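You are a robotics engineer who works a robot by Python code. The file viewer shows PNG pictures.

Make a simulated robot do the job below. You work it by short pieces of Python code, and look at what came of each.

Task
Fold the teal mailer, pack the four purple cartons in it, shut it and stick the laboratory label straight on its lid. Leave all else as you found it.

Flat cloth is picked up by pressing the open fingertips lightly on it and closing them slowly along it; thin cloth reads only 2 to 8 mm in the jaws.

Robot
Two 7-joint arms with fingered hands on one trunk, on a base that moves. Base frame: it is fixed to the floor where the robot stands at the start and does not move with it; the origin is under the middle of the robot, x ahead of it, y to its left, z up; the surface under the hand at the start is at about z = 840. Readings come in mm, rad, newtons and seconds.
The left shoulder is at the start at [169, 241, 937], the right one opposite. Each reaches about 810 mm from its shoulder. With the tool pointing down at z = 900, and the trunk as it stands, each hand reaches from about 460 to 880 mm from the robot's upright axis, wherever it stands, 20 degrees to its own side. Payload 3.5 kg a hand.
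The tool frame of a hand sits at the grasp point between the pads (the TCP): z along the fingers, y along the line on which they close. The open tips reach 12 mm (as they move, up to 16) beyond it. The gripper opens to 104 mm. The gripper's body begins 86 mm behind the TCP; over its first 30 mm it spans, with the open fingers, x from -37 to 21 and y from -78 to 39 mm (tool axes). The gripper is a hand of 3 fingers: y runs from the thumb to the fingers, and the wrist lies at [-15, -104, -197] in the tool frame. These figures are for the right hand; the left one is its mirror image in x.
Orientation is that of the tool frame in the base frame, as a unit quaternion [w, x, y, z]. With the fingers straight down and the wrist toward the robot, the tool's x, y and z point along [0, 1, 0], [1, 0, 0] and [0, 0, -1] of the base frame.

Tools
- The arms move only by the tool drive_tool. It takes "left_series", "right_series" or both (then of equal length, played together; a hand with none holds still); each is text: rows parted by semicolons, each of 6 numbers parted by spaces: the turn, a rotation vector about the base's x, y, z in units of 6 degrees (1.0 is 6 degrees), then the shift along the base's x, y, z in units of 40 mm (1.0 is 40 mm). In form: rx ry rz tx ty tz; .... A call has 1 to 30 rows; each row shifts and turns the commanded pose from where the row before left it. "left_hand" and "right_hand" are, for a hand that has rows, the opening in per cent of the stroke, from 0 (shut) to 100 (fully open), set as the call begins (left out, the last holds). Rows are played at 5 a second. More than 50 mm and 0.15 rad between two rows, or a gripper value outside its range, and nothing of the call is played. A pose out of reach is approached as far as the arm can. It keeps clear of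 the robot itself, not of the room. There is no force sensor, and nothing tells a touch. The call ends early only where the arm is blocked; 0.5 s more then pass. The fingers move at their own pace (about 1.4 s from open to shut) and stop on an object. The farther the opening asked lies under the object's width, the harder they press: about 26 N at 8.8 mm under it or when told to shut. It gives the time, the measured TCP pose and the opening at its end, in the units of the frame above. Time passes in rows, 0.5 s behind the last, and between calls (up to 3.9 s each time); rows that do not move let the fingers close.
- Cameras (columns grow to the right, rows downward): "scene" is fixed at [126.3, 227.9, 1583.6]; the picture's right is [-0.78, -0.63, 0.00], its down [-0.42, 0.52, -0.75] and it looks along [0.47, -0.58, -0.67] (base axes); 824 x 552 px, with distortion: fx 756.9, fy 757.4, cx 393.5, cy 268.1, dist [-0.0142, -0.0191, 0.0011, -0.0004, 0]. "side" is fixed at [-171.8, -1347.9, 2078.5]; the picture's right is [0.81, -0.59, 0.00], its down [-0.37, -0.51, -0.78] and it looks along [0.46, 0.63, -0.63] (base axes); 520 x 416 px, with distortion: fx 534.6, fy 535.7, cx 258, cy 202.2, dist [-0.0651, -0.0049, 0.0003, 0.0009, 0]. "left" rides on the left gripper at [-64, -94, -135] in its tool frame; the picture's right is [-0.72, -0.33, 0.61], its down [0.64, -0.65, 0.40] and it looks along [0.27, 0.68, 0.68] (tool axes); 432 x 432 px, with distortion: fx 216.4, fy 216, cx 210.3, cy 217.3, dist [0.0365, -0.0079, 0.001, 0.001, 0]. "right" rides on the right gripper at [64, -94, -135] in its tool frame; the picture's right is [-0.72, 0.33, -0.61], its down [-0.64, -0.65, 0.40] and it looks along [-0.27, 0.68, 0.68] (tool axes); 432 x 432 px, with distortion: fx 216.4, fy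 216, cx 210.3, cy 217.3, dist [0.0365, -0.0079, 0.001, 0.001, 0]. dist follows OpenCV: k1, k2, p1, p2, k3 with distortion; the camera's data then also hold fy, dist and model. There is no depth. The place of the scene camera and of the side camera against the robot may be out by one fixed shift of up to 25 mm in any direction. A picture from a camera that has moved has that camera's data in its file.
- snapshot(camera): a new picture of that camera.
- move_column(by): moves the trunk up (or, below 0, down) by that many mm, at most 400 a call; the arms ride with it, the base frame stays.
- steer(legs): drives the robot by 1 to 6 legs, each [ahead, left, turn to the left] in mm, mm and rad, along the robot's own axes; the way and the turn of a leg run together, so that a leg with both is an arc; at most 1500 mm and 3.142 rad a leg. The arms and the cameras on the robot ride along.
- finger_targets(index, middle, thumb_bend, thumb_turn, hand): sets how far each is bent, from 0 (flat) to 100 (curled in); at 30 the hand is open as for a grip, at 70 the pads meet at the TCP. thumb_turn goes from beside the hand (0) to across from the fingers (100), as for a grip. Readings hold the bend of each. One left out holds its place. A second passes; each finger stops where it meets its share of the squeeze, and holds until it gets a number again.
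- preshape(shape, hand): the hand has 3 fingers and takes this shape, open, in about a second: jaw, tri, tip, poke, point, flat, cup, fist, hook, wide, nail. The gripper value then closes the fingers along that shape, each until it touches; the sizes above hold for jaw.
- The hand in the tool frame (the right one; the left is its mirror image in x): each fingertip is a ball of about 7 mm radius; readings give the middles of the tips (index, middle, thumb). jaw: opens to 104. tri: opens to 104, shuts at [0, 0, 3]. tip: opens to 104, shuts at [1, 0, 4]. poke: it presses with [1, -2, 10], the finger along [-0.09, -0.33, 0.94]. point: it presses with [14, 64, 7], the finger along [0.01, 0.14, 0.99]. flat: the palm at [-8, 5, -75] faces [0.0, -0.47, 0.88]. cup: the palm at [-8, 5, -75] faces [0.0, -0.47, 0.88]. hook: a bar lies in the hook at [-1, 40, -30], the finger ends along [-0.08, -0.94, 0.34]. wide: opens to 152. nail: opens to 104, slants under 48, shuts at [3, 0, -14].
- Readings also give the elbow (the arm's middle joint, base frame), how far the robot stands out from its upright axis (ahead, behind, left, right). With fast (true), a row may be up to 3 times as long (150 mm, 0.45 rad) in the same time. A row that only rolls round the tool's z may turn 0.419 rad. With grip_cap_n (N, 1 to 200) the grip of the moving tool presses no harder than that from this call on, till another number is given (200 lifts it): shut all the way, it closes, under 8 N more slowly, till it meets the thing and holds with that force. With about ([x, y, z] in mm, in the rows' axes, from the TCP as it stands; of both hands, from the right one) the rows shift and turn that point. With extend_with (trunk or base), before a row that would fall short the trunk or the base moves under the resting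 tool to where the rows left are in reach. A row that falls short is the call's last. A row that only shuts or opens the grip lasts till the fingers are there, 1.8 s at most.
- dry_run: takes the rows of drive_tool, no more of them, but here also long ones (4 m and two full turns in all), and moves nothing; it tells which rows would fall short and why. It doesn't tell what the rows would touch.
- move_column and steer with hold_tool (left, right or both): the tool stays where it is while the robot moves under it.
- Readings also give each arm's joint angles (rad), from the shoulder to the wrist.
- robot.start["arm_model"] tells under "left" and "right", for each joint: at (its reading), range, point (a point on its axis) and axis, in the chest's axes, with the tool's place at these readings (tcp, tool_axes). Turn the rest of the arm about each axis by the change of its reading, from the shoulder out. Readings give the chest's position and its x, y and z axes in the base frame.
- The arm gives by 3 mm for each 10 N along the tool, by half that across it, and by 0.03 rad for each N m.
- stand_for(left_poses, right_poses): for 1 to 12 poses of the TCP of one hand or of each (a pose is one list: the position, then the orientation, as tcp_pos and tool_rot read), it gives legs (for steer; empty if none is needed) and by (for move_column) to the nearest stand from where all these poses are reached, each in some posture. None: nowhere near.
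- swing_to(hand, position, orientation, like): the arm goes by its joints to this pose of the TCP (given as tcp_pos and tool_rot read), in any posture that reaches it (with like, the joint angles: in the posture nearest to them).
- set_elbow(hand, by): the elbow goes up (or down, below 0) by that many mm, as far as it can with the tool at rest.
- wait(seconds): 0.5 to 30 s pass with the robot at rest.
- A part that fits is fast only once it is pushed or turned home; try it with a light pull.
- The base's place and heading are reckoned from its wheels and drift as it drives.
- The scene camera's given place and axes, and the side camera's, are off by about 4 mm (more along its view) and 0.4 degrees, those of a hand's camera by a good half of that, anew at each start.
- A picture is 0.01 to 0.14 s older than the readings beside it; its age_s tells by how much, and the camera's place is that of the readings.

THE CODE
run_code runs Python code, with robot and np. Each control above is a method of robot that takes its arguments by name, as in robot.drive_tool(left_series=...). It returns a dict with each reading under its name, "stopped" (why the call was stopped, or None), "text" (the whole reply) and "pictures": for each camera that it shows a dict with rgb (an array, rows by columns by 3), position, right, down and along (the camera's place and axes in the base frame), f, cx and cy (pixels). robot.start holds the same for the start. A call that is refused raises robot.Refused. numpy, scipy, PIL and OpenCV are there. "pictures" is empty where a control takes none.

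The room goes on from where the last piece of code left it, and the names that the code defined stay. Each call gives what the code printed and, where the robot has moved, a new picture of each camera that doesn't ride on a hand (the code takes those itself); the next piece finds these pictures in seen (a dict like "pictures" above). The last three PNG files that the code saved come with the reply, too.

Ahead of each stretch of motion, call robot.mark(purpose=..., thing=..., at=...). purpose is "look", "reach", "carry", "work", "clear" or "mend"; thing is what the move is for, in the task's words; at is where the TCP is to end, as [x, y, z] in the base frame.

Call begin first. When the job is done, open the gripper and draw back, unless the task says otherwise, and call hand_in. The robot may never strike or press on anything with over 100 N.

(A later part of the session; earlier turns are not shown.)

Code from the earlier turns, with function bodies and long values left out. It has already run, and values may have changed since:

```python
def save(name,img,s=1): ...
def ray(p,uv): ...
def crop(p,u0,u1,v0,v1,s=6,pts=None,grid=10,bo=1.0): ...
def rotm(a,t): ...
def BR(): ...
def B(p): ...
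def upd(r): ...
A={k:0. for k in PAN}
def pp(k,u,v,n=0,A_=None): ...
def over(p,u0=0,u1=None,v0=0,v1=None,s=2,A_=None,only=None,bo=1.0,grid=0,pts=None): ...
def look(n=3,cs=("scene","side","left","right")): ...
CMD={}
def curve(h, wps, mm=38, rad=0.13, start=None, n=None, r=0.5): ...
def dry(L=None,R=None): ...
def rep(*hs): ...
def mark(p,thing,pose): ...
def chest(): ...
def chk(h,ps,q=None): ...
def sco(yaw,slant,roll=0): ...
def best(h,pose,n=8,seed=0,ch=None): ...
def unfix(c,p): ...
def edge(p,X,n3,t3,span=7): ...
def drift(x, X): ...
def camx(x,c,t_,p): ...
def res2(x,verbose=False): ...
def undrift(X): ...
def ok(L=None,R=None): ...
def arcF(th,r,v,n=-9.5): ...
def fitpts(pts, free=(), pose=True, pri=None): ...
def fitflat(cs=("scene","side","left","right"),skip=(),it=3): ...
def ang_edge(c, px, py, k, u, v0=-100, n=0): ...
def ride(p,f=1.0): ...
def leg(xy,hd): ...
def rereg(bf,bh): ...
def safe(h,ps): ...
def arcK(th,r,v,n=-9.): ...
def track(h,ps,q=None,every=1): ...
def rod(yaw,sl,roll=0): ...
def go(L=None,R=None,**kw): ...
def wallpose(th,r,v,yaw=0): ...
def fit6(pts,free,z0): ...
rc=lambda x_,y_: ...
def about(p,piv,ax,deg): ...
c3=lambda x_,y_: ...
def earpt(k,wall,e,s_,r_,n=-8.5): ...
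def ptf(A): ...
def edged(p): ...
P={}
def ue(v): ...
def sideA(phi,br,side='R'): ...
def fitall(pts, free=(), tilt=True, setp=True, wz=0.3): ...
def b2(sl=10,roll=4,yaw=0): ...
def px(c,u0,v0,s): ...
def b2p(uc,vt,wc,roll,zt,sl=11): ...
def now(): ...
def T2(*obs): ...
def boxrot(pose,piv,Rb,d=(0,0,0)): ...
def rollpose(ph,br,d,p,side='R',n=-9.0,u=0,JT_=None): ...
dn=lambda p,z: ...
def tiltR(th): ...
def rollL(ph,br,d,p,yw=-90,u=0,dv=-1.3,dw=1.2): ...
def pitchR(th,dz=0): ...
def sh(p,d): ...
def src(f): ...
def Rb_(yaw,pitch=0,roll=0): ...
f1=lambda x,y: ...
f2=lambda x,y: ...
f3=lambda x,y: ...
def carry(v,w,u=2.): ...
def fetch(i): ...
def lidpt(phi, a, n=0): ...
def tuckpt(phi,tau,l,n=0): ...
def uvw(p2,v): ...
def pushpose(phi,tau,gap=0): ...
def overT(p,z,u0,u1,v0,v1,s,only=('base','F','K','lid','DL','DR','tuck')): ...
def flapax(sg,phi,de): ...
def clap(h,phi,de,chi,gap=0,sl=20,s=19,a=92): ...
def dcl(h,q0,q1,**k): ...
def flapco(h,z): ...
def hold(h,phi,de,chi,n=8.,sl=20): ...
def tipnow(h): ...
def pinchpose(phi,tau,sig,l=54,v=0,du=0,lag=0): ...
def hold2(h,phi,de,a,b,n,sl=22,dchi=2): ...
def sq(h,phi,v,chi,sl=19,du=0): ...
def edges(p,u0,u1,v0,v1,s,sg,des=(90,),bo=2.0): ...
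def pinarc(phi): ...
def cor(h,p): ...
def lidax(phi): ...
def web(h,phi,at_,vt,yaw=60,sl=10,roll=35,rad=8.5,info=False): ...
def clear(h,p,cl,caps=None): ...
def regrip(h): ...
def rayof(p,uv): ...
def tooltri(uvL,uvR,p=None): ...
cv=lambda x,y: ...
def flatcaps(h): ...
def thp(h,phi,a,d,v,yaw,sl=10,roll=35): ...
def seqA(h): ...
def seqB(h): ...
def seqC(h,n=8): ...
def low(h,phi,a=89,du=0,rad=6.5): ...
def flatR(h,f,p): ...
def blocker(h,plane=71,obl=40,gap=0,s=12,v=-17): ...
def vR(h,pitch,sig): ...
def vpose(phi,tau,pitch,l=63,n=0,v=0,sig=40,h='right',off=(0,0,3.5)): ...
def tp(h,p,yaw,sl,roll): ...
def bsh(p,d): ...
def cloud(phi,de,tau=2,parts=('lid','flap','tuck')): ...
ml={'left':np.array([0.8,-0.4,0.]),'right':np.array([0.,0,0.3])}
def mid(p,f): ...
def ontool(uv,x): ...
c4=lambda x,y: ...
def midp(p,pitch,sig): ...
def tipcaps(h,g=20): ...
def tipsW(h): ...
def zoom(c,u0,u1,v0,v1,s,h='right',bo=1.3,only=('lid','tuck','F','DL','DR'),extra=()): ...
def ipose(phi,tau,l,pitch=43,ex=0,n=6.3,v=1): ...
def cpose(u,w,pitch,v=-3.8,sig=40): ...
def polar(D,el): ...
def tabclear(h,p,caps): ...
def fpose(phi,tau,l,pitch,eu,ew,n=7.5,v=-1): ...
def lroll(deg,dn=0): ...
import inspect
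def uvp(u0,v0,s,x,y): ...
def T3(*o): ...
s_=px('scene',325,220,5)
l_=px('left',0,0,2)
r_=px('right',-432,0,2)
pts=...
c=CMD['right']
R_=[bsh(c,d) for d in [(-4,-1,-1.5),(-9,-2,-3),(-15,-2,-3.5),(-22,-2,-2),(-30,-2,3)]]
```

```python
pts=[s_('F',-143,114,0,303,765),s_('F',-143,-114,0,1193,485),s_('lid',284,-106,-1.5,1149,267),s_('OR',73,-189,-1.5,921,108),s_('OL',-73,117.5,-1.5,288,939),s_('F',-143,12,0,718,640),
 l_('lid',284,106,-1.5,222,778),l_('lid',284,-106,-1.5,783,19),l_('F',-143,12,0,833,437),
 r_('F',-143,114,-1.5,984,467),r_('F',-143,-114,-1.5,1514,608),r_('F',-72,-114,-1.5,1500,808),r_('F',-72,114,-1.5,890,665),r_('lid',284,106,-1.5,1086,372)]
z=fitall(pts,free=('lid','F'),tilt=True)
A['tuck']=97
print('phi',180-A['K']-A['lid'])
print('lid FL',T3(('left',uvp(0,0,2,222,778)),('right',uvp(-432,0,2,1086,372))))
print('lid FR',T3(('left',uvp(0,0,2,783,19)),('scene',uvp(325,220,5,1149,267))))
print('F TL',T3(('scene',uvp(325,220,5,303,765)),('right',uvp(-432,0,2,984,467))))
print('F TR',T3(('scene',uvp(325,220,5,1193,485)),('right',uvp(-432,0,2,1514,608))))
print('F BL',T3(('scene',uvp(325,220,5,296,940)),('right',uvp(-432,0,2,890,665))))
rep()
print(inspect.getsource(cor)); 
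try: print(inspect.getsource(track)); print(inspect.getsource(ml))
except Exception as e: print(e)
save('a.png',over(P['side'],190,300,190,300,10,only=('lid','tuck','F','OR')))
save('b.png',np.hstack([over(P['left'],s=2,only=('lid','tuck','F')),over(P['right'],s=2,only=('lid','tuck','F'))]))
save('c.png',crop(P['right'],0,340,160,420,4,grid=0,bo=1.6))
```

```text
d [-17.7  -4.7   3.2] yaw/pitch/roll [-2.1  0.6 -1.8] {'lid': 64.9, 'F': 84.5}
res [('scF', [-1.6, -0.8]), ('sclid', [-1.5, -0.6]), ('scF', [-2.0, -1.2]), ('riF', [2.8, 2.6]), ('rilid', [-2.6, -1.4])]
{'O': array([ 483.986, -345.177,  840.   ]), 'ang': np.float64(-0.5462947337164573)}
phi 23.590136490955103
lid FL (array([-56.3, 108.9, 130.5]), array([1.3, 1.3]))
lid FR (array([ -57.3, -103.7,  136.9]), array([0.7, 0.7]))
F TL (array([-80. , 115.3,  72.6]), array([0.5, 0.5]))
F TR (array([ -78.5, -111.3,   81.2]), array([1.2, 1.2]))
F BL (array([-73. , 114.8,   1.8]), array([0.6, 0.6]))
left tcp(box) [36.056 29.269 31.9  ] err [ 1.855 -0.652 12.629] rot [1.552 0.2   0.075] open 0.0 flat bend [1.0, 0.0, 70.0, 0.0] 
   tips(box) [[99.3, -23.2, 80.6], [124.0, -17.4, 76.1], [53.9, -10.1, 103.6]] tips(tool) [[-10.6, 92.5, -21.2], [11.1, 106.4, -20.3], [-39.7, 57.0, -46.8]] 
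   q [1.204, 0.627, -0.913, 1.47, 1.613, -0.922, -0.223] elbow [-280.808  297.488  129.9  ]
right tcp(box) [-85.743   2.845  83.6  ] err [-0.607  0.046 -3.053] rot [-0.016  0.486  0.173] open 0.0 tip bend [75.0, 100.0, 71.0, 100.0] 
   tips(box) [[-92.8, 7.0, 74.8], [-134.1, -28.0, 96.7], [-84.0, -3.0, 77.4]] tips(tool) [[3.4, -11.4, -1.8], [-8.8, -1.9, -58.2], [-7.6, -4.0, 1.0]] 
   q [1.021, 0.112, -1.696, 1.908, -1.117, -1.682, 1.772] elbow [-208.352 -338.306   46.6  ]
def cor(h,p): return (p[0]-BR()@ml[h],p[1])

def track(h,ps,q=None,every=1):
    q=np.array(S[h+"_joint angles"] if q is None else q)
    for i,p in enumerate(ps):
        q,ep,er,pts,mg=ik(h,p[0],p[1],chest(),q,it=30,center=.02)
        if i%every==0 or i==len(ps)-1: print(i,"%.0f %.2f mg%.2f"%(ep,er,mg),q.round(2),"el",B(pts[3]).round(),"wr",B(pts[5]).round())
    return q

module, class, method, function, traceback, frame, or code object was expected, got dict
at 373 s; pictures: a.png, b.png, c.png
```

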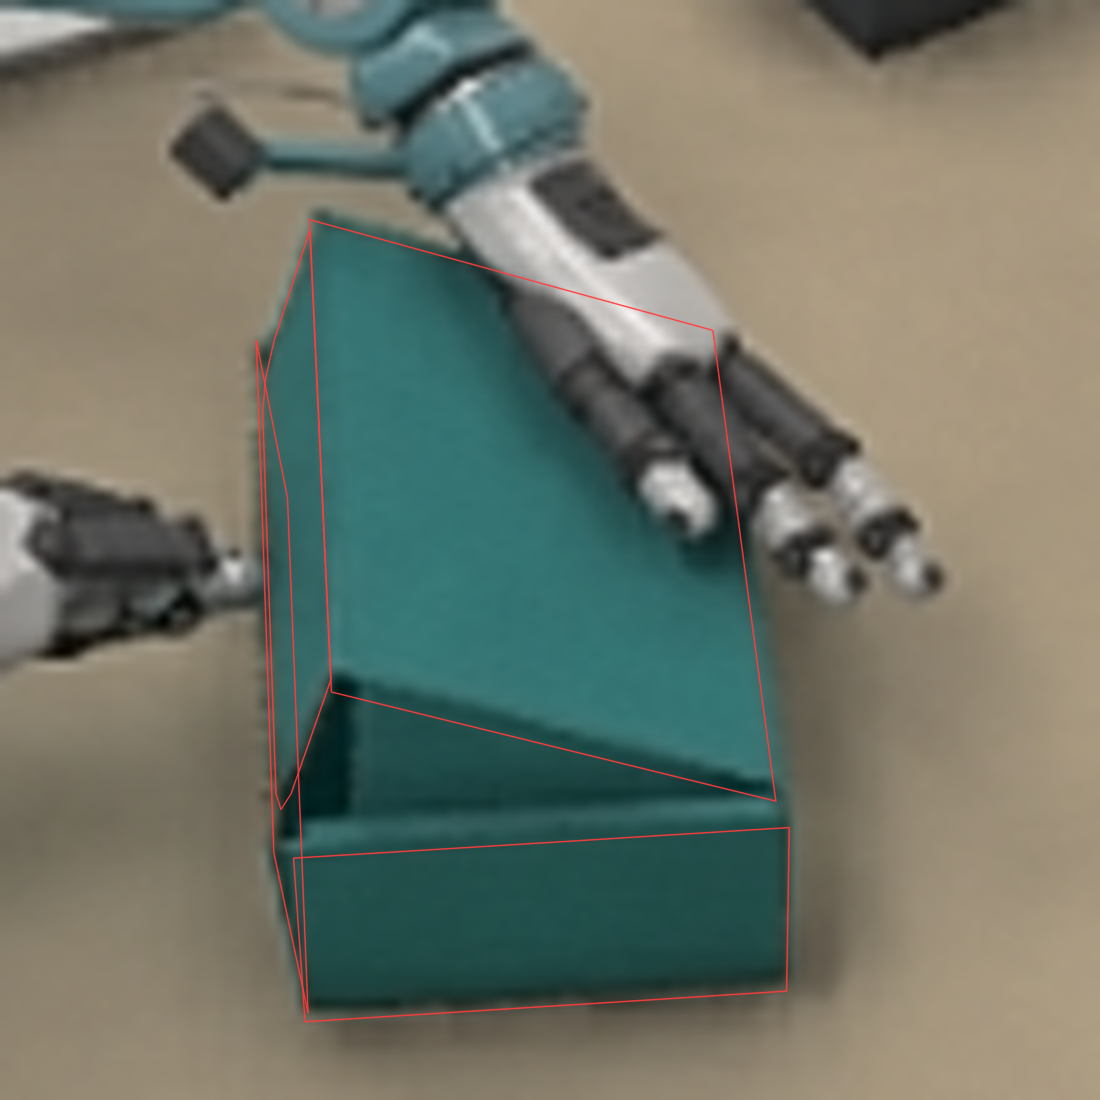

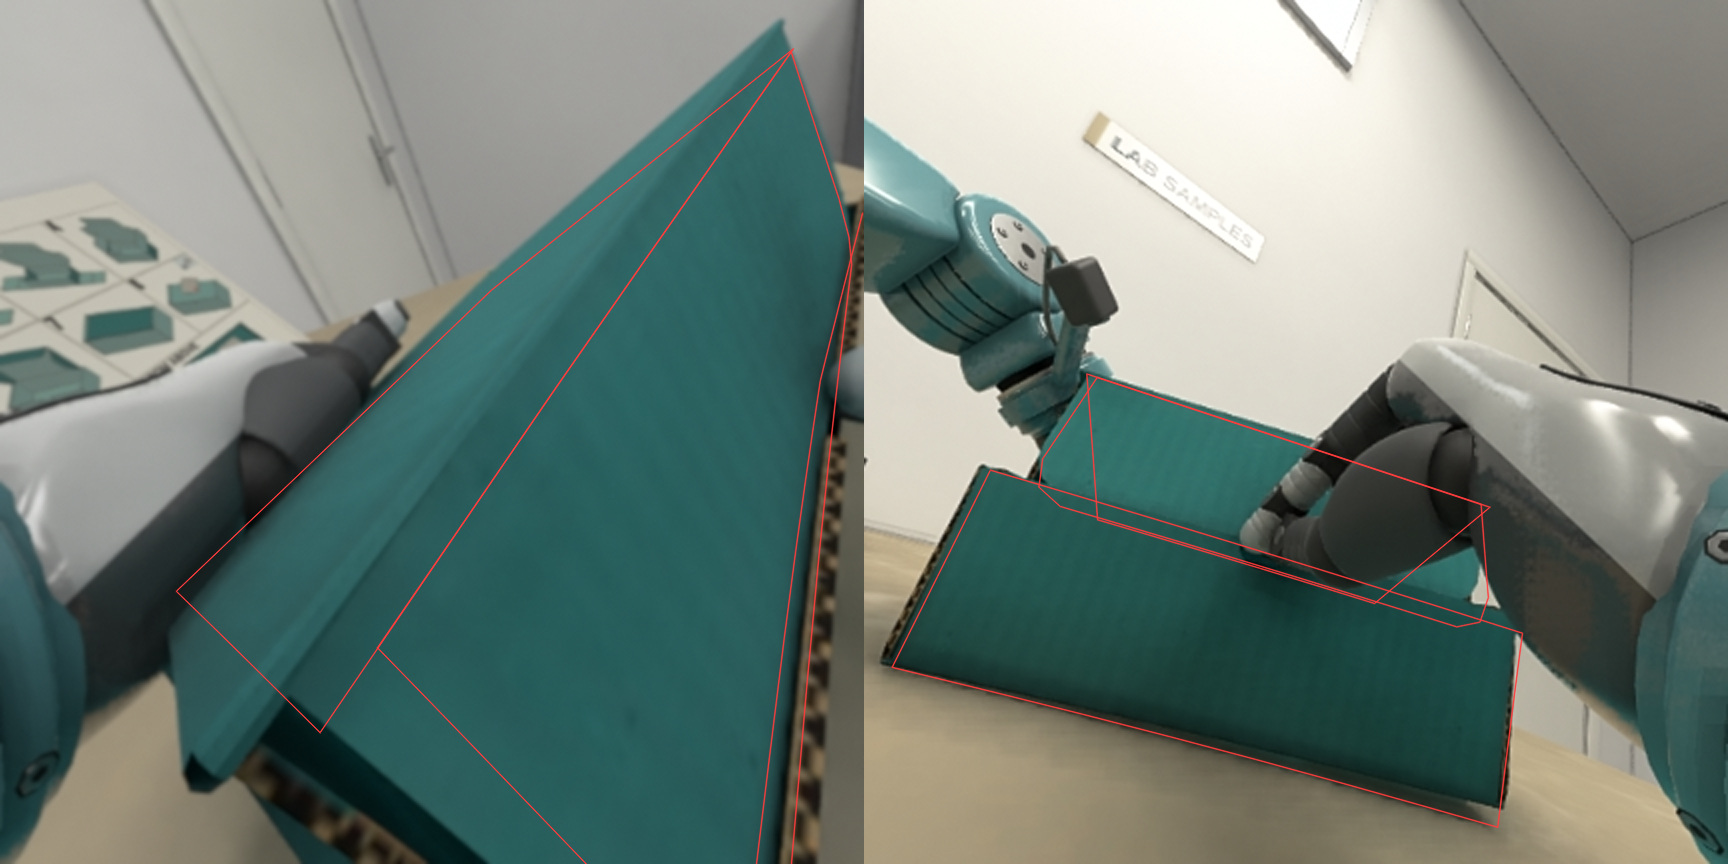

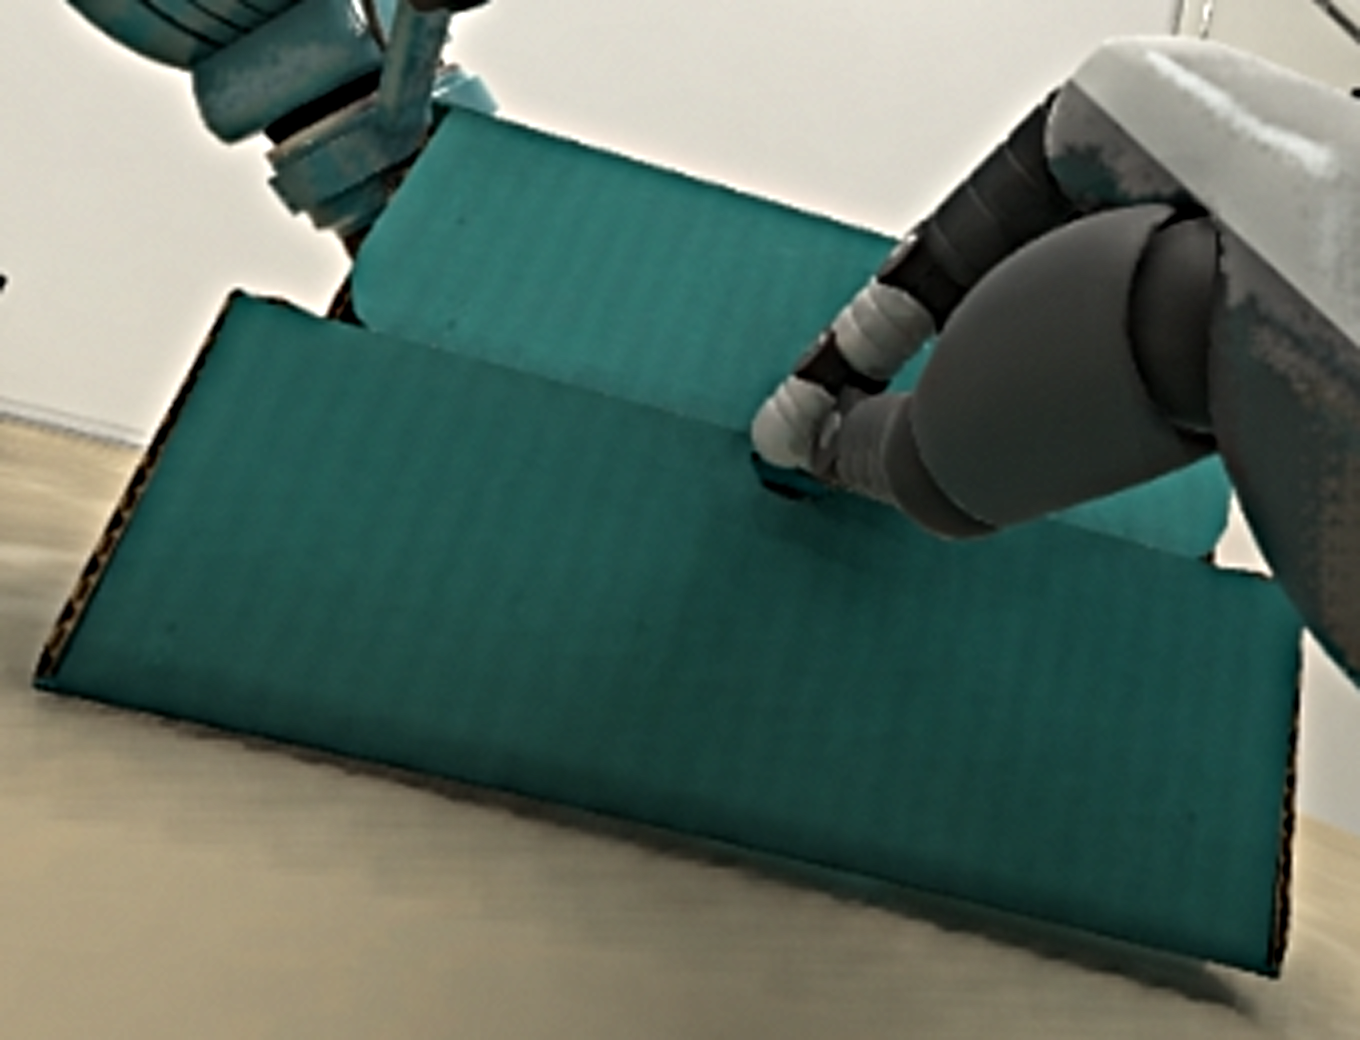

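```python
def hit(c,uv,ax,val):
    o=B(P[c]['position']); d=ray(P[c],uv)@BR(); return o+d*(val-o[ax])/d[ax]
print('left cam',B(P['left']['position']))
for uv in [(170,635),(178,700),(187,775)]:
    o=B(P['left']['position']); d=ray(P['left'],uvp(0,0,2,*uv))@BR(); print(uv,[np.round(o+d*t).tolist() for t in (30,50,80,110,140)])
print('scene heel',hit('scene',uvp(325,220,5,235,432),1,108),'side',hit('side',uvp(190,190,10,470,250),1,108), hit('side',uvp(190,190,10,725,330),1,110))
print(ml)
save('a.png',crop(P['scene'],325,425,250,350,12,grid=0,bo=1.5))
save('b.png',crop(P['left'],0,200,180,432,5,grid=0,bo=1.6))
im=crop(P['side'],215,285,195,260,16,grid=0,bo=1.4); save('c.png',im)
```

```text
left cam [-77.864 105.442 151.041]
(170, 635) [[-52.0, 107.0, 136.0], [-35.0, 108.0, 125.0], [-9.0, 110.0, 110.0], [16.0, 112.0, 95.0], [42.0, 114.0, 79.0]]
(178, 700) [[-54.0, 109.0, 134.0], [-38.0, 111.0, 122.0], [-14.0, 115.0, 104.0], [10.0, 119.0, 87.0], [34.0, 122.0, 69.0]]
(187, 775) [[-56.0, 111.0, 131.0], [-41.0, 114.0, 118.0], [-19.0, 120.0, 99.0], [3.0, 125.0, 79.0], [25.0, 131.0, 60.0]]
scene heel [-15.681 108.    116.454] side [ -8.133 108.    110.607] [ 74.576 110.     68.577]
{'left': array([ 0.8, -0.4,  0. ]), 'right': array([ 1. , -1.4, -0.3])}
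at 373 s; pictures: a.png, b.png, c.png
```

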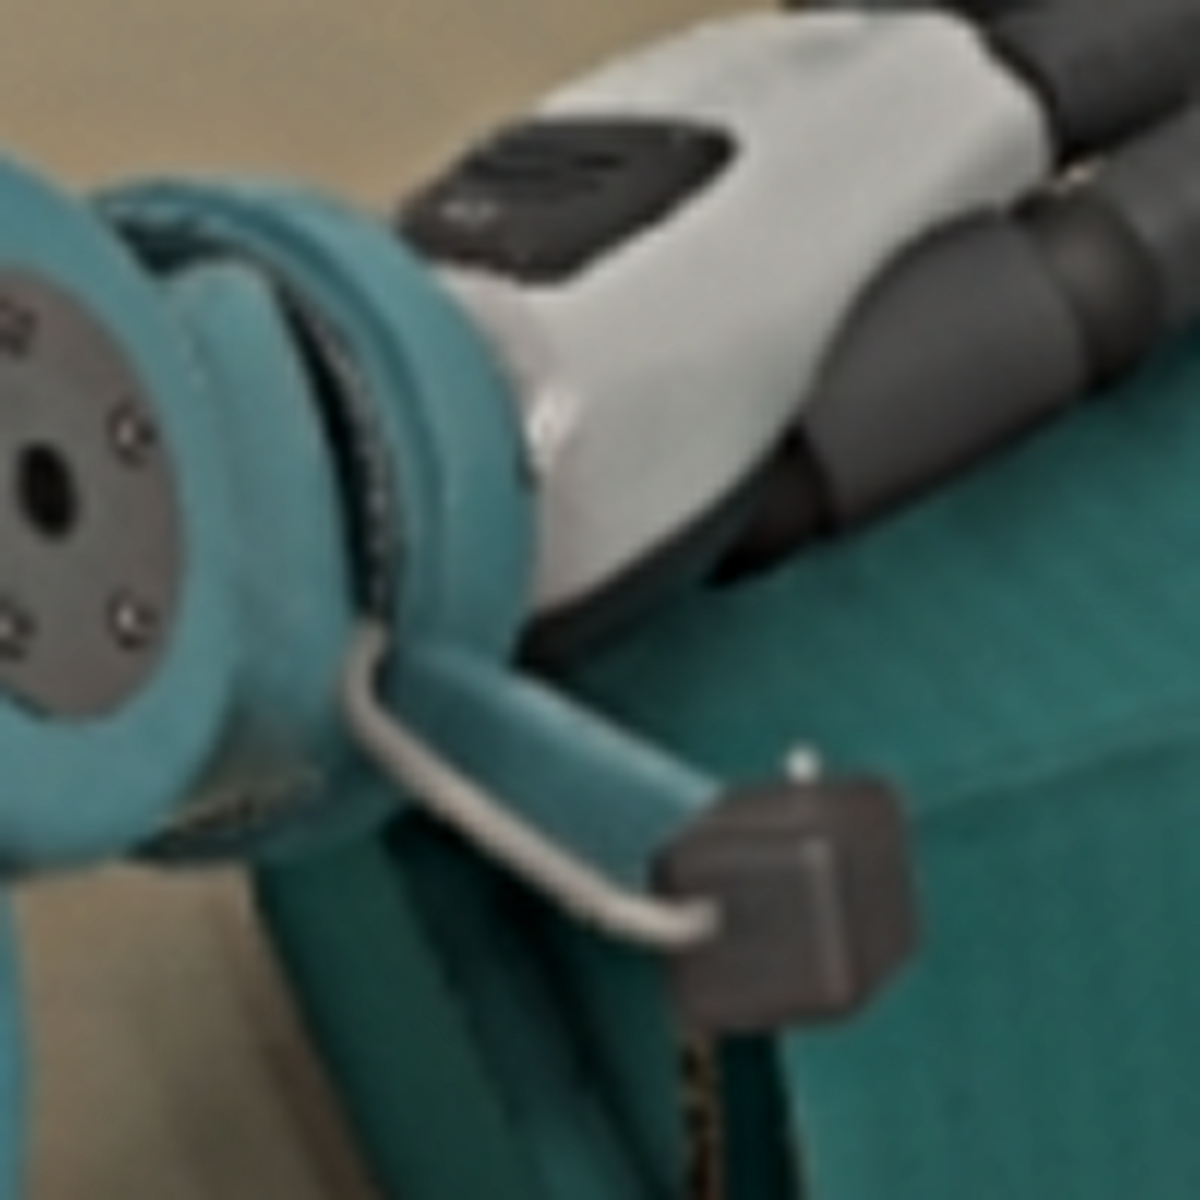

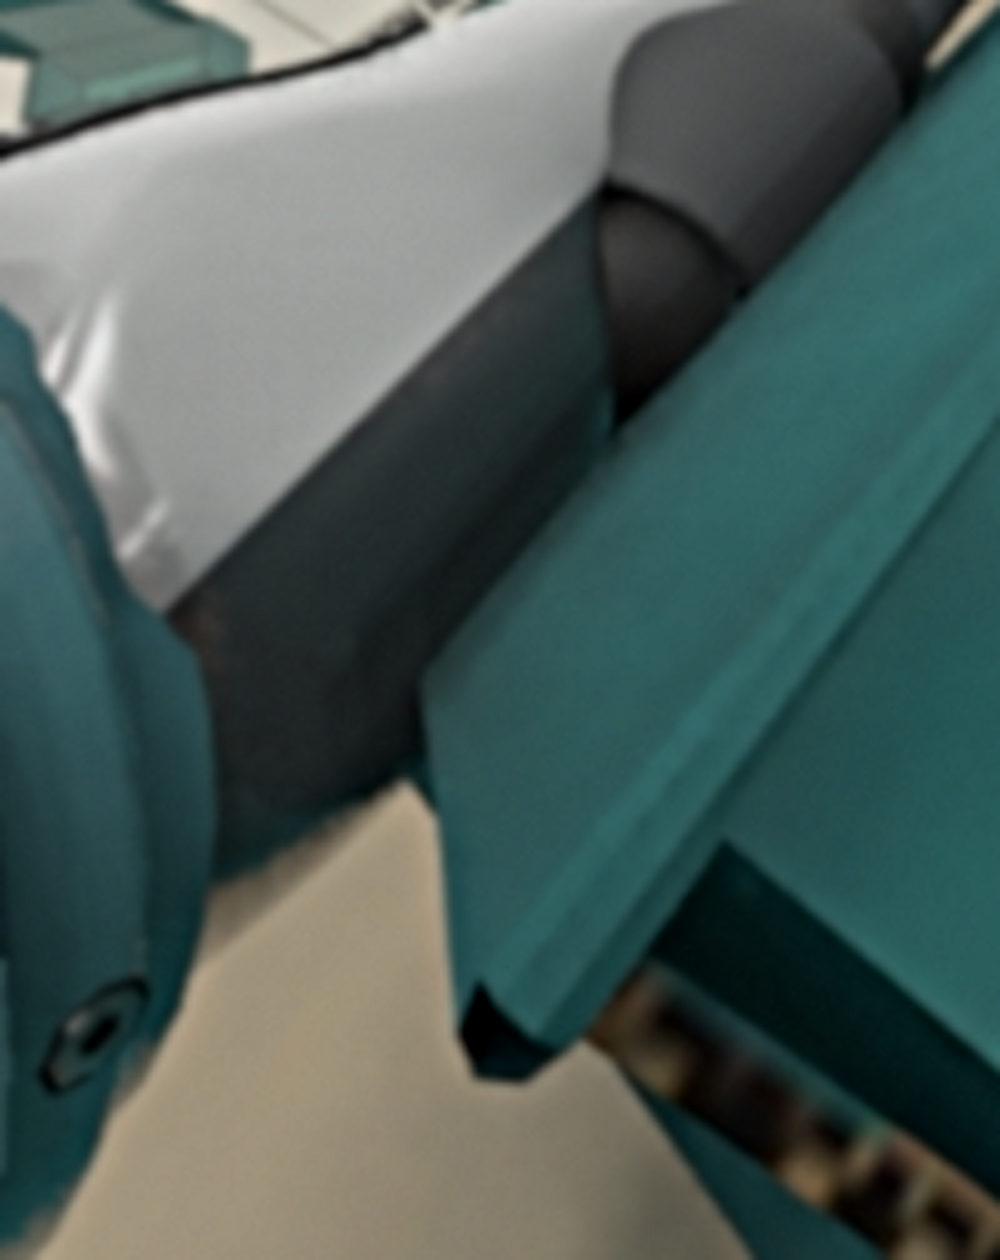

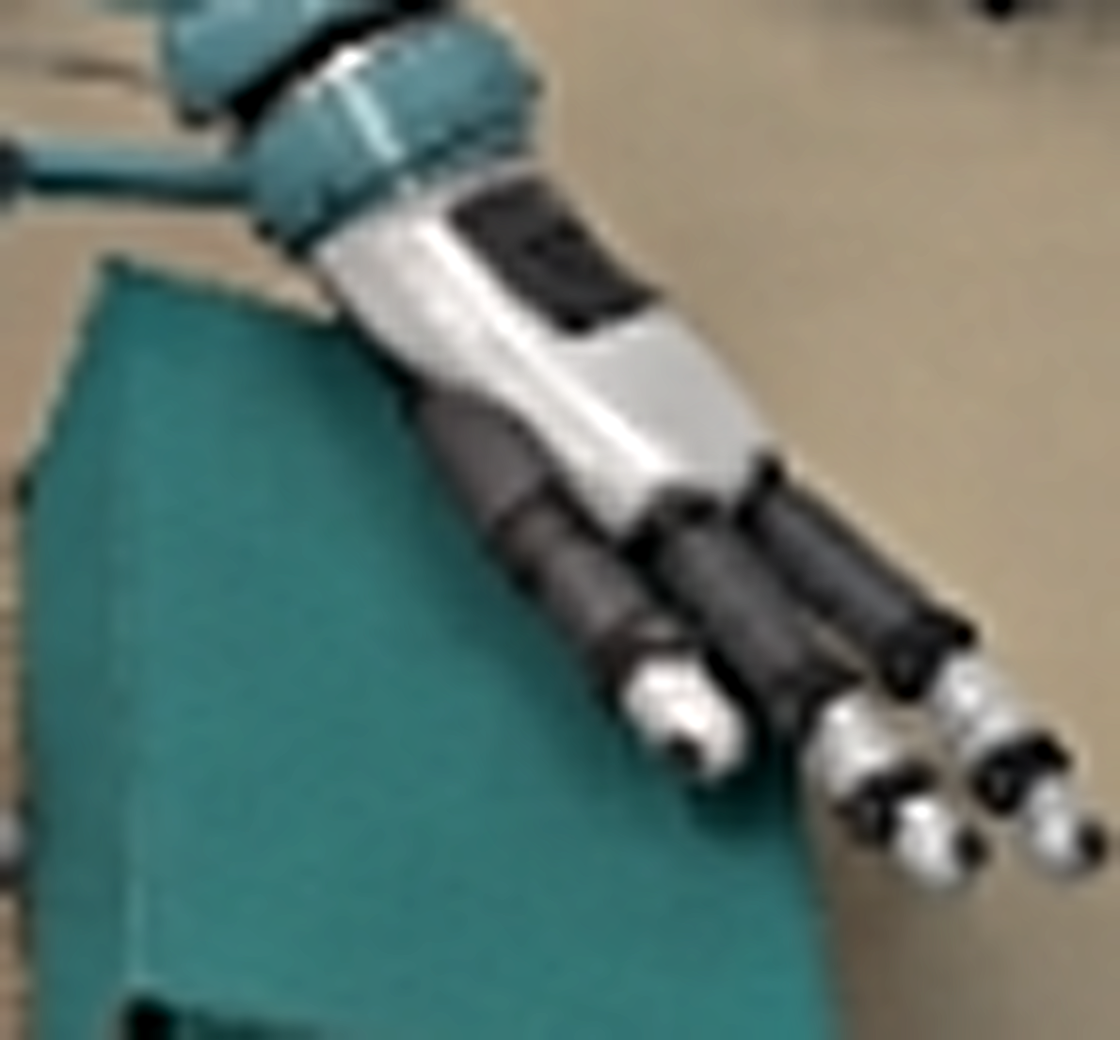

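```python
c=CMD['right']
for yaw,sl,roll in [(45,28,0),(35,28,0),(55,25,0)]:
    g=tp('right',(-72,32,178),yaw,sl,roll)
    w1=bsh(c,(-22,-4,14)); 
    R_=curve('right',[w1,g],mm=30)
    print(yaw,sl,len(R_),ok(None,R_),B(g[0]))
    track('right',R_+[tp('right',(-48,10,135),yaw,sl,roll),tp('right',(-56,10,80),yaw,sl,roll)],every=3)
print(robot.start['arm_model']['right']['range'])
```

```text
right hand would fall short: row 2, 3, 4, 5, 6, 7, 8, 9, 10, 11 (row 2: the arm would meet the robot's body; short by 11.0 mm and 0.105 rad; another posture of the arm reaches the last pose; with extend_with the robot looks for a place from which the rows are in reach)
45 28 11 False [-129.101 -102.258  137.797]
0 0 0.00 mg0.47 [ 0.83  0.14 -1.52  2.04 -1.19 -1.5   1.57] el [-250. -354.    9.] wr [-309.  -87.   69.]
3 0 0.00 mg0.13 [ 0.64  0.19 -1.19  2.39 -0.74 -1.35  0.98] el [-288. -376.  -13.] wr [-303. -148.  150.]
6 7 0.02 mg0.00 [ 0.75  0.14 -0.91  2.51 -0.13 -1.66  0.62] el [-255. -359.    6.] wr [-271. -186.  225.]
9 0 0.00 mg0.05 [ 1.25  0.37 -0.91  2.46  0.65 -1.78  0.9 ] el [-156. -416.  124.] wr [-232. -208.  295.]
12 0 0.00 mg0.20 [ 1.37  0.53 -1.33  2.32  0.61 -1.39  1.02] el [-155. -457.  152.] wr [-199. -188.  216.]
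right hand would fall short: row 2, 3, 4, 5, 6, 7, 8, 9, 10 (row 2: the arm would meet the robot's body; short by 13.0 mm and 0.122 rad; another posture of the arm reaches the last pose; with extend_with the robot looks for a place from which the rows are in reach)
35 28 10 False [-140.692  -91.427  137.797]
0 0 0.00 mg0.47 [ 0.82  0.14 -1.52  2.05 -1.19 -1.51  1.55] el [-251. -353.    8.] wr [-310.  -86.   71.]
3 0 0.00 mg0.12 [ 0.59  0.11 -1.17  2.39 -0.76 -1.41  0.9 ] el [-303. -353.  -20.] wr [-311. -139.  161.]
6 0 0.00 mg0.00 [ 0.67 -0.07 -0.88  2.51 -0.28 -1.82  0.46] el [-284. -300.   -4.] wr [-286. -171.  244.]
9 0 0.00 mg0.09 [ 1.45  0.32 -1.03  2.42  0.78 -1.91  1.16] el [-134. -397.  172.] wr [-244. -182.  314.]
11 0 0.00 mg0.19 [ 1.46  0.41 -1.45  2.33  0.54 -1.58  1.3 ] el [-139. -421.  168.] wr [-228. -160.  216.]
right hand would fall short: row 2, 3, 4, 5, 6, 7, 8, 9, 10, 11 (row 2: the arm would meet the robot's body; short by 8.0 mm and 0.087 rad; another posture of the arm reaches the last pose; with extend_with the robot looks for a place from which the rows are in reach)
55 25 11 False [-114.519 -109.073  133.125]
0 0 0.00 mg0.47 [ 0.83  0.15 -1.52  2.05 -1.19 -1.5   1.57] el [-248. -357.   11.] wr [-307.  -90.   68.]
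3 0 0.00 mg0.12 [ 0.7   0.28 -1.21  2.4  -0.68 -1.29  1.05] el [-271. -400.   -2.] wr [-292. -162.  143.]
6 8 0.02 mg0.00 [ 0.88  0.37 -0.96  2.51  0.05 -1.47  0.77] el [-223. -423.   38.] wr [-251. -208.  215.]
9 0 0.00 mg0.07 [ 1.27  0.56 -0.93  2.44  0.77 -1.46  0.78] el [-166. -471.  139.] wr [-205. -235.  283.]
12 0 0.00 mg0.24 [ 1.24  0.62 -1.19  2.27  0.69 -1.19  0.7 ] el [-178. -485.  128.] wr [-170. -215.  204.]
[[-1.15192, 2.96706], [-0.40143, 2.56563], [-2.56563, 2.56563], [0.03491, 2.51327], [-2.86234, 2.86234], [-2.00713, 2.00713], [-3.00197, 3.00197]]
at 373 s; pictures: scene, side
```

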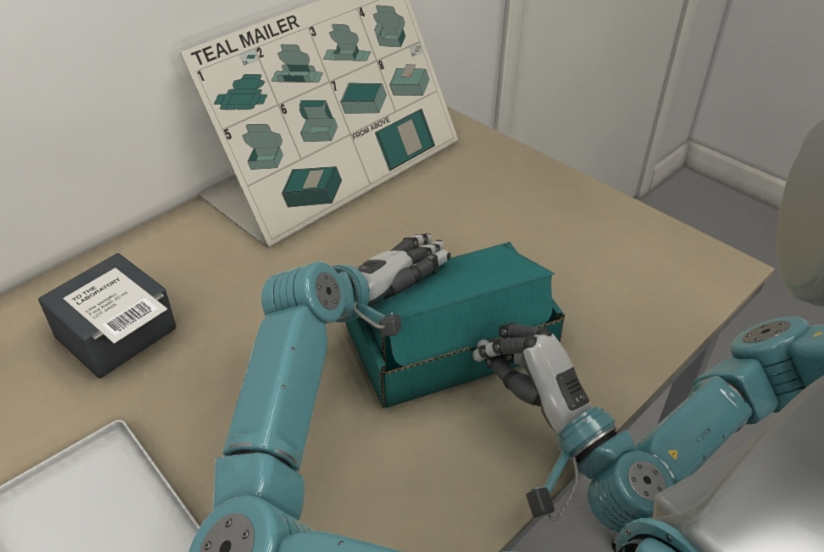

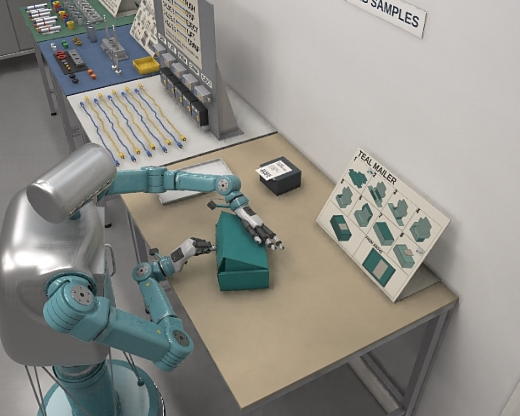

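```python
c=CMD['right']; piv=np.array([-84,-3,80.])
cl=cloud(23.6,90,97,('lid','tuck','box'))
def turn(c,piv,yaw,pitch,d): return boxrot(c,piv,rotm([0,0,1],np.radians(yaw))@rotm([-.34,.94,0],np.radians(pitch)),d)
for yaw,sl,roll in [(55,25,0),(65,25,0)]:
    g=tp('right',(-66,42,176),yaw,sl,roll)
    w1=turn(c,piv,10,3,(-13,-2,2)); w2=turn(c,piv,30,25,(-30,-30,25))
    R_=curve('right',[w1,w2,g],mm=30)
    print(yaw,sl,len(R_),ok(None,R_),B(g[0]))
    for p in R_: print('  ',B(p[0]).round(),clear('right',p,cl,tipcaps('right',0)))
    track('right',R_+[tp('right',(-48,10,135),yaw,sl,roll),tp('right',(-56,10,80),yaw,sl,roll)],every=3)
    print(clear('right',g,cl))
```

```text
55 25 11 True [-108.519 -119.073  131.125]
   [-94.   1.  88.] {'index': 'tuck 9', 'index2': 'tuck 33', 'middle': 'tuck 28', 'thumb': 'box 11', 'palm': 'tuck 69', 'cam': 'tuck 168'}
   [-101.   -4.   92.] {'index': 'tuck 16', 'index2': 'tuck 38', 'middle': 'tuck 32', 'thumb': 'tuck 19', 'palm': 'tuck 71', 'cam': 'box 175'}
   [-105.  -10.   97.] {'index': 'tuck 22', 'index2': 'tuck 41', 'middle': 'tuck 33', 'thumb': 'box 26', 'palm': 'tuck 71', 'cam': 'box 179'}
   [-110.  -17.  102.] {'index': 'tuck 27', 'index2': 'tuck 43', 'middle': 'tuck 34', 'thumb': 'box 32', 'palm': 'tuck 71', 'cam': 'box 182'}
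   [-112.  -27.  107.] {'index': 'tuck 31', 'index2': 'tuck 44', 'middle': 'tuck 35', 'thumb': 'tuck 37', 'palm': 'tuck 71', 'cam': 'box 185'}
   [-113.  -39.  112.] {'index': 'tuck 33', 'index2': 'tuck 45', 'middle': 'tuck 36', 'thumb': 'tuck 40', 'palm': 'tuck 72', 'cam': 'tuck 187'}
   [-113.  -54.  116.] {'index': 'tuck 34', 'index2': 'tuck 45', 'middle': 'tuck 37', 'thumb': 'tuck 41', 'palm': 'tuck 73', 'cam': 'tuck 187'}
   [-112.  -70.  120.] {'index': 'tuck 35', 'index2': 'tuck 45', 'middle': 'tuck 37', 'thumb': 'tuck 42', 'palm': 'tuck 75', 'cam': 'tuck 188'}
   [-111.  -86.  124.] {'index': 'tuck 35', 'index2': 'tuck 45', 'middle': 'tuck 37', 'thumb': 'tuck 42', 'palm': 'tuck 77', 'cam': 'lid 189'}
   [-110. -103.  127.] {'index': 'tuck 35', 'index2': 'tuck 44', 'middle': 'tuck 38', 'thumb': 'tuck 42', 'palm': 'lid 78', 'cam': 'lid 192'}
   [-109. -119.  131.] {'index': 'tuck 36', 'index2': 'tuck 44', 'middle': 'lid 38', 'thumb': 'tuck 47', 'palm': 'lid 80', 'cam': 'lid 197'}
0 0 0.00 mg0.49 [ 0.88  0.2  -1.55  2.02 -1.15 -1.43  1.7 ] el [-236. -370.   19.] wr [-292.  -98.   55.]
3 0 0.00 mg0.17 [ 0.8   0.37 -1.27  2.35 -0.63 -1.16  1.33] el [-247. -424.   19.] wr [-274. -167.  126.]
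6 0 0.00 mg0.02 [ 1.05  0.53 -1.1   2.49  0.15 -1.24  1.07] el [-198. -465.   83.] wr [-236. -217.  207.]
9 0 0.00 mg0.09 [ 1.41  0.69 -1.08  2.43  0.83 -1.26  0.87] el [-167. -503.  178.] wr [-194. -244.  279.]
12 0 0.00 mg0.24 [ 1.34  0.65 -1.3   2.27  0.69 -1.13  0.78] el [-169. -490.  151.] wr [-170. -215.  204.]
{'index': 'lid 40', 'middle': 'lid 40', 'thumb': 'tuck 76', 'palm': 'lid 82', 'cam': 'lid 197'}
65 25 12 True [ -94.261 -125.091  131.125]
   [-94.   1.  88.] {'index': 'tuck 9', 'index2': 'tuck 33', 'middle': 'tuck 28', 'thumb': 'box 11', 'palm': 'tuck 69', 'cam': 'tuck 168'}
   [-100.   -4.   92.] {'index': 'tuck 16', 'index2': 'tuck 37', 'middle': 'tuck 32', 'thumb': 'tuck 19', 'palm': 'tuck 71', 'cam': 'box 174'}
   [-105.   -9.   97.] {'index': 'tuck 22', 'index2': 'tuck 40', 'middle': 'tuck 33', 'thumb': 'box 25', 'palm': 'tuck 71', 'cam': 'box 179'}
   [-109.  -16.  102.] {'index': 'tuck 27', 'index2': 'tuck 43', 'middle': 'tuck 34', 'thumb': 'box 31', 'palm': 'tuck 71', 'cam': 'box 182'}
   [-111.  -25.  107.] {'index': 'tuck 30', 'index2': 'tuck 44', 'middle': 'tuck 35', 'thumb': 'tuck 35', 'palm': 'tuck 70', 'cam': 'box 183'}
   [-111.  -37.  111.] {'index': 'tuck 31', 'index2': 'tuck 43', 'middle': 'tuck 35', 'thumb': 'tuck 37', 'palm': 'tuck 70', 'cam': 'box 183'}
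   [-110.  -50.  115.] {'index': 'tuck 31', 'index2': 'tuck 43', 'middle': 'tuck 34', 'thumb': 'tuck 37', 'palm': 'tuck 69', 'cam': 'tuck 182'}
   [-107.  -64.  118.] {'index': 'tuck 30', 'index2': 'tuck 41', 'middle': 'tuck 33', 'thumb': 'tuck 36', 'palm': 'tuck 70', 'cam': 'lid 180'}
   [-104.  -79.  122.] {'index': 'tuck 28', 'index2': 'tuck 40', 'middle': 'tuck 31', 'thumb': 'tuck 34', 'palm': 'tuck 70', 'cam': 'lid 179'}
   [-101.  -95.  125.] {'index': 'tuck 26', 'index2': 'tuck 39', 'middle': 'tuck 30', 'thumb': 'tuck 32', 'palm': 'lid 71', 'cam': 'lid 180'}
   [ -98. -110.  128.] {'index': 'tuck 24', 'index2': 'tuck 38', 'middle': 'lid 30', 'thumb': 'tuck 32', 'palm': 'lid 73', 'cam': 'lid 183'}
   [ -94. -125.  131.] {'index': 'lid 26', 'index2': 'tuck 37', 'middle': 'lid 32', 'thumb': 'tuck 38', 'palm': 'lid 75', 'cam': 'lid 187'}
0 0 0.00 mg0.49 [ 0.88  0.2  -1.55  2.02 -1.16 -1.43  1.7 ] el [-237. -370.   19.] wr [-292.  -98.   55.]
3 0 0.00 mg0.18 [ 0.8   0.36 -1.28  2.34 -0.65 -1.15  1.34] el [-249. -422.   17.] wr [-275. -165.  124.]
6 0 0.00 mg0.04 [ 1.04  0.56 -1.11  2.47  0.11 -1.15  1.09] el [-202. -473.   82.] wr [-231. -219.  197.]
9 0 0.00 mg0.13 [ 1.38  0.75 -1.1   2.39  0.82 -1.05  0.78] el [-178. -519.  173.] wr [-177. -254.  262.]
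12 0 0.00 mg0.36 [ 1.49  0.69 -1.22  2.16  1.09 -1.03  0.46] el [-161. -501.  192.] wr [-124. -232.  259.]
13 0 0.00 mg0.34 [ 1.36  0.7  -1.27  2.17  0.93 -0.95  0.47] el [-174. -505.  160.] wr [-132. -232.  204.]
{'index': 'lid 40', 'middle': 'lid 40', 'thumb': 'tuck 73', 'palm': 'lid 77', 'cam': 'lid 187'}
at 373 s; pictures: scene, side
```

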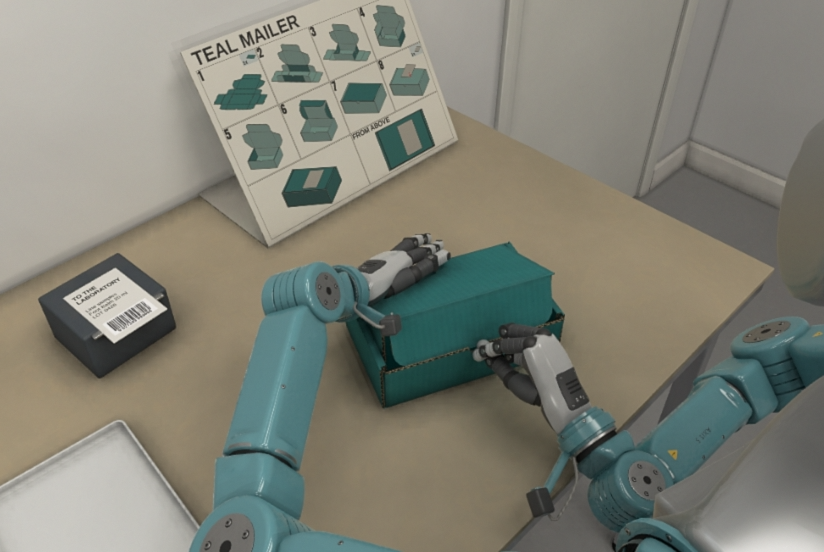

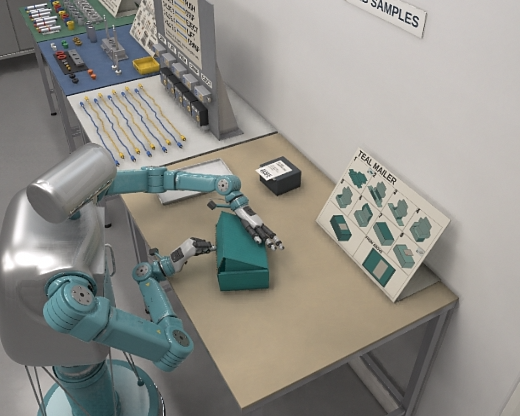

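```python
yaw,sl=60,25
g=tp('right',(-66,42,176),yaw,sl,0)
w1=turn(c,piv,10,3,(-13,-2,2)); w2=turn(c,piv,30,25,(-30,-30,25))
R_=curve('right',[w1,w2,g],mm=30)
l0=CMD['left']; L_=[bsh(l0,(0,0,2.5)),bsh(l0,(0,0,4))]; L_+= [L_[-1]]*(len(R_)-2)
mark('reach','lid of the teal mailer',g)
go(L_,R_,quiet=True)
upd(robot.preshape(shape='flat',hand='right'))
rep(); look(3)
save('a.png',crop(P['scene'],325,585,210,420,5,grid=0,bo=1.3))
save('b.png',np.hstack([P['left']['rgb'],P['right']['rgb']]),2)
```

```text
left tcp(box) [33.608 28.483 24.1  ] err [-0.593 -1.438  0.829] rot [ 0.462  0.168 -0.105] open 0.0 flat bend [1.0, 0.0, 70.0, 0.0] 
   tips(box) [[97.0, -24.1, 74.1], [121.4, -17.6, 69.2], [55.6, -6.1, 94.9]] tips(tool) [[-11.0, 93.4, -21.1], [11.1, 106.4, -20.3], [-33.9, 57.7, -47.0]] 
   q [1.182, 0.63, -0.902, 1.477, 1.627, -0.908, -0.243] elbow [-284.333  304.825  122.6  ]
right tcp(box) [-101.464 -123.747  130.8  ] err [ 0.058 -1.354 -0.325] rot [-0.151  0.212 -0.18 ] open 0.0 flat bend [5.0, 3.0, 32.0, 27.0] 
   tips(box) [[-67.8, -46.0, 167.6], [-43.1, -45.9, 168.2], [-118.0, -65.6, 185.3]] tips(tool) [[10.1, 90.2, -17.3], [-11.3, 102.5, -15.1], [43.6, 52.9, -43.8]] 
   q [2.014, 0.836, -1.634, 2.33, 1.161, -0.85, 0.801] elbow [-178.383 -538.118  302.6  ]
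at 377 s; pictures: scene, side, a.png, b.png
```

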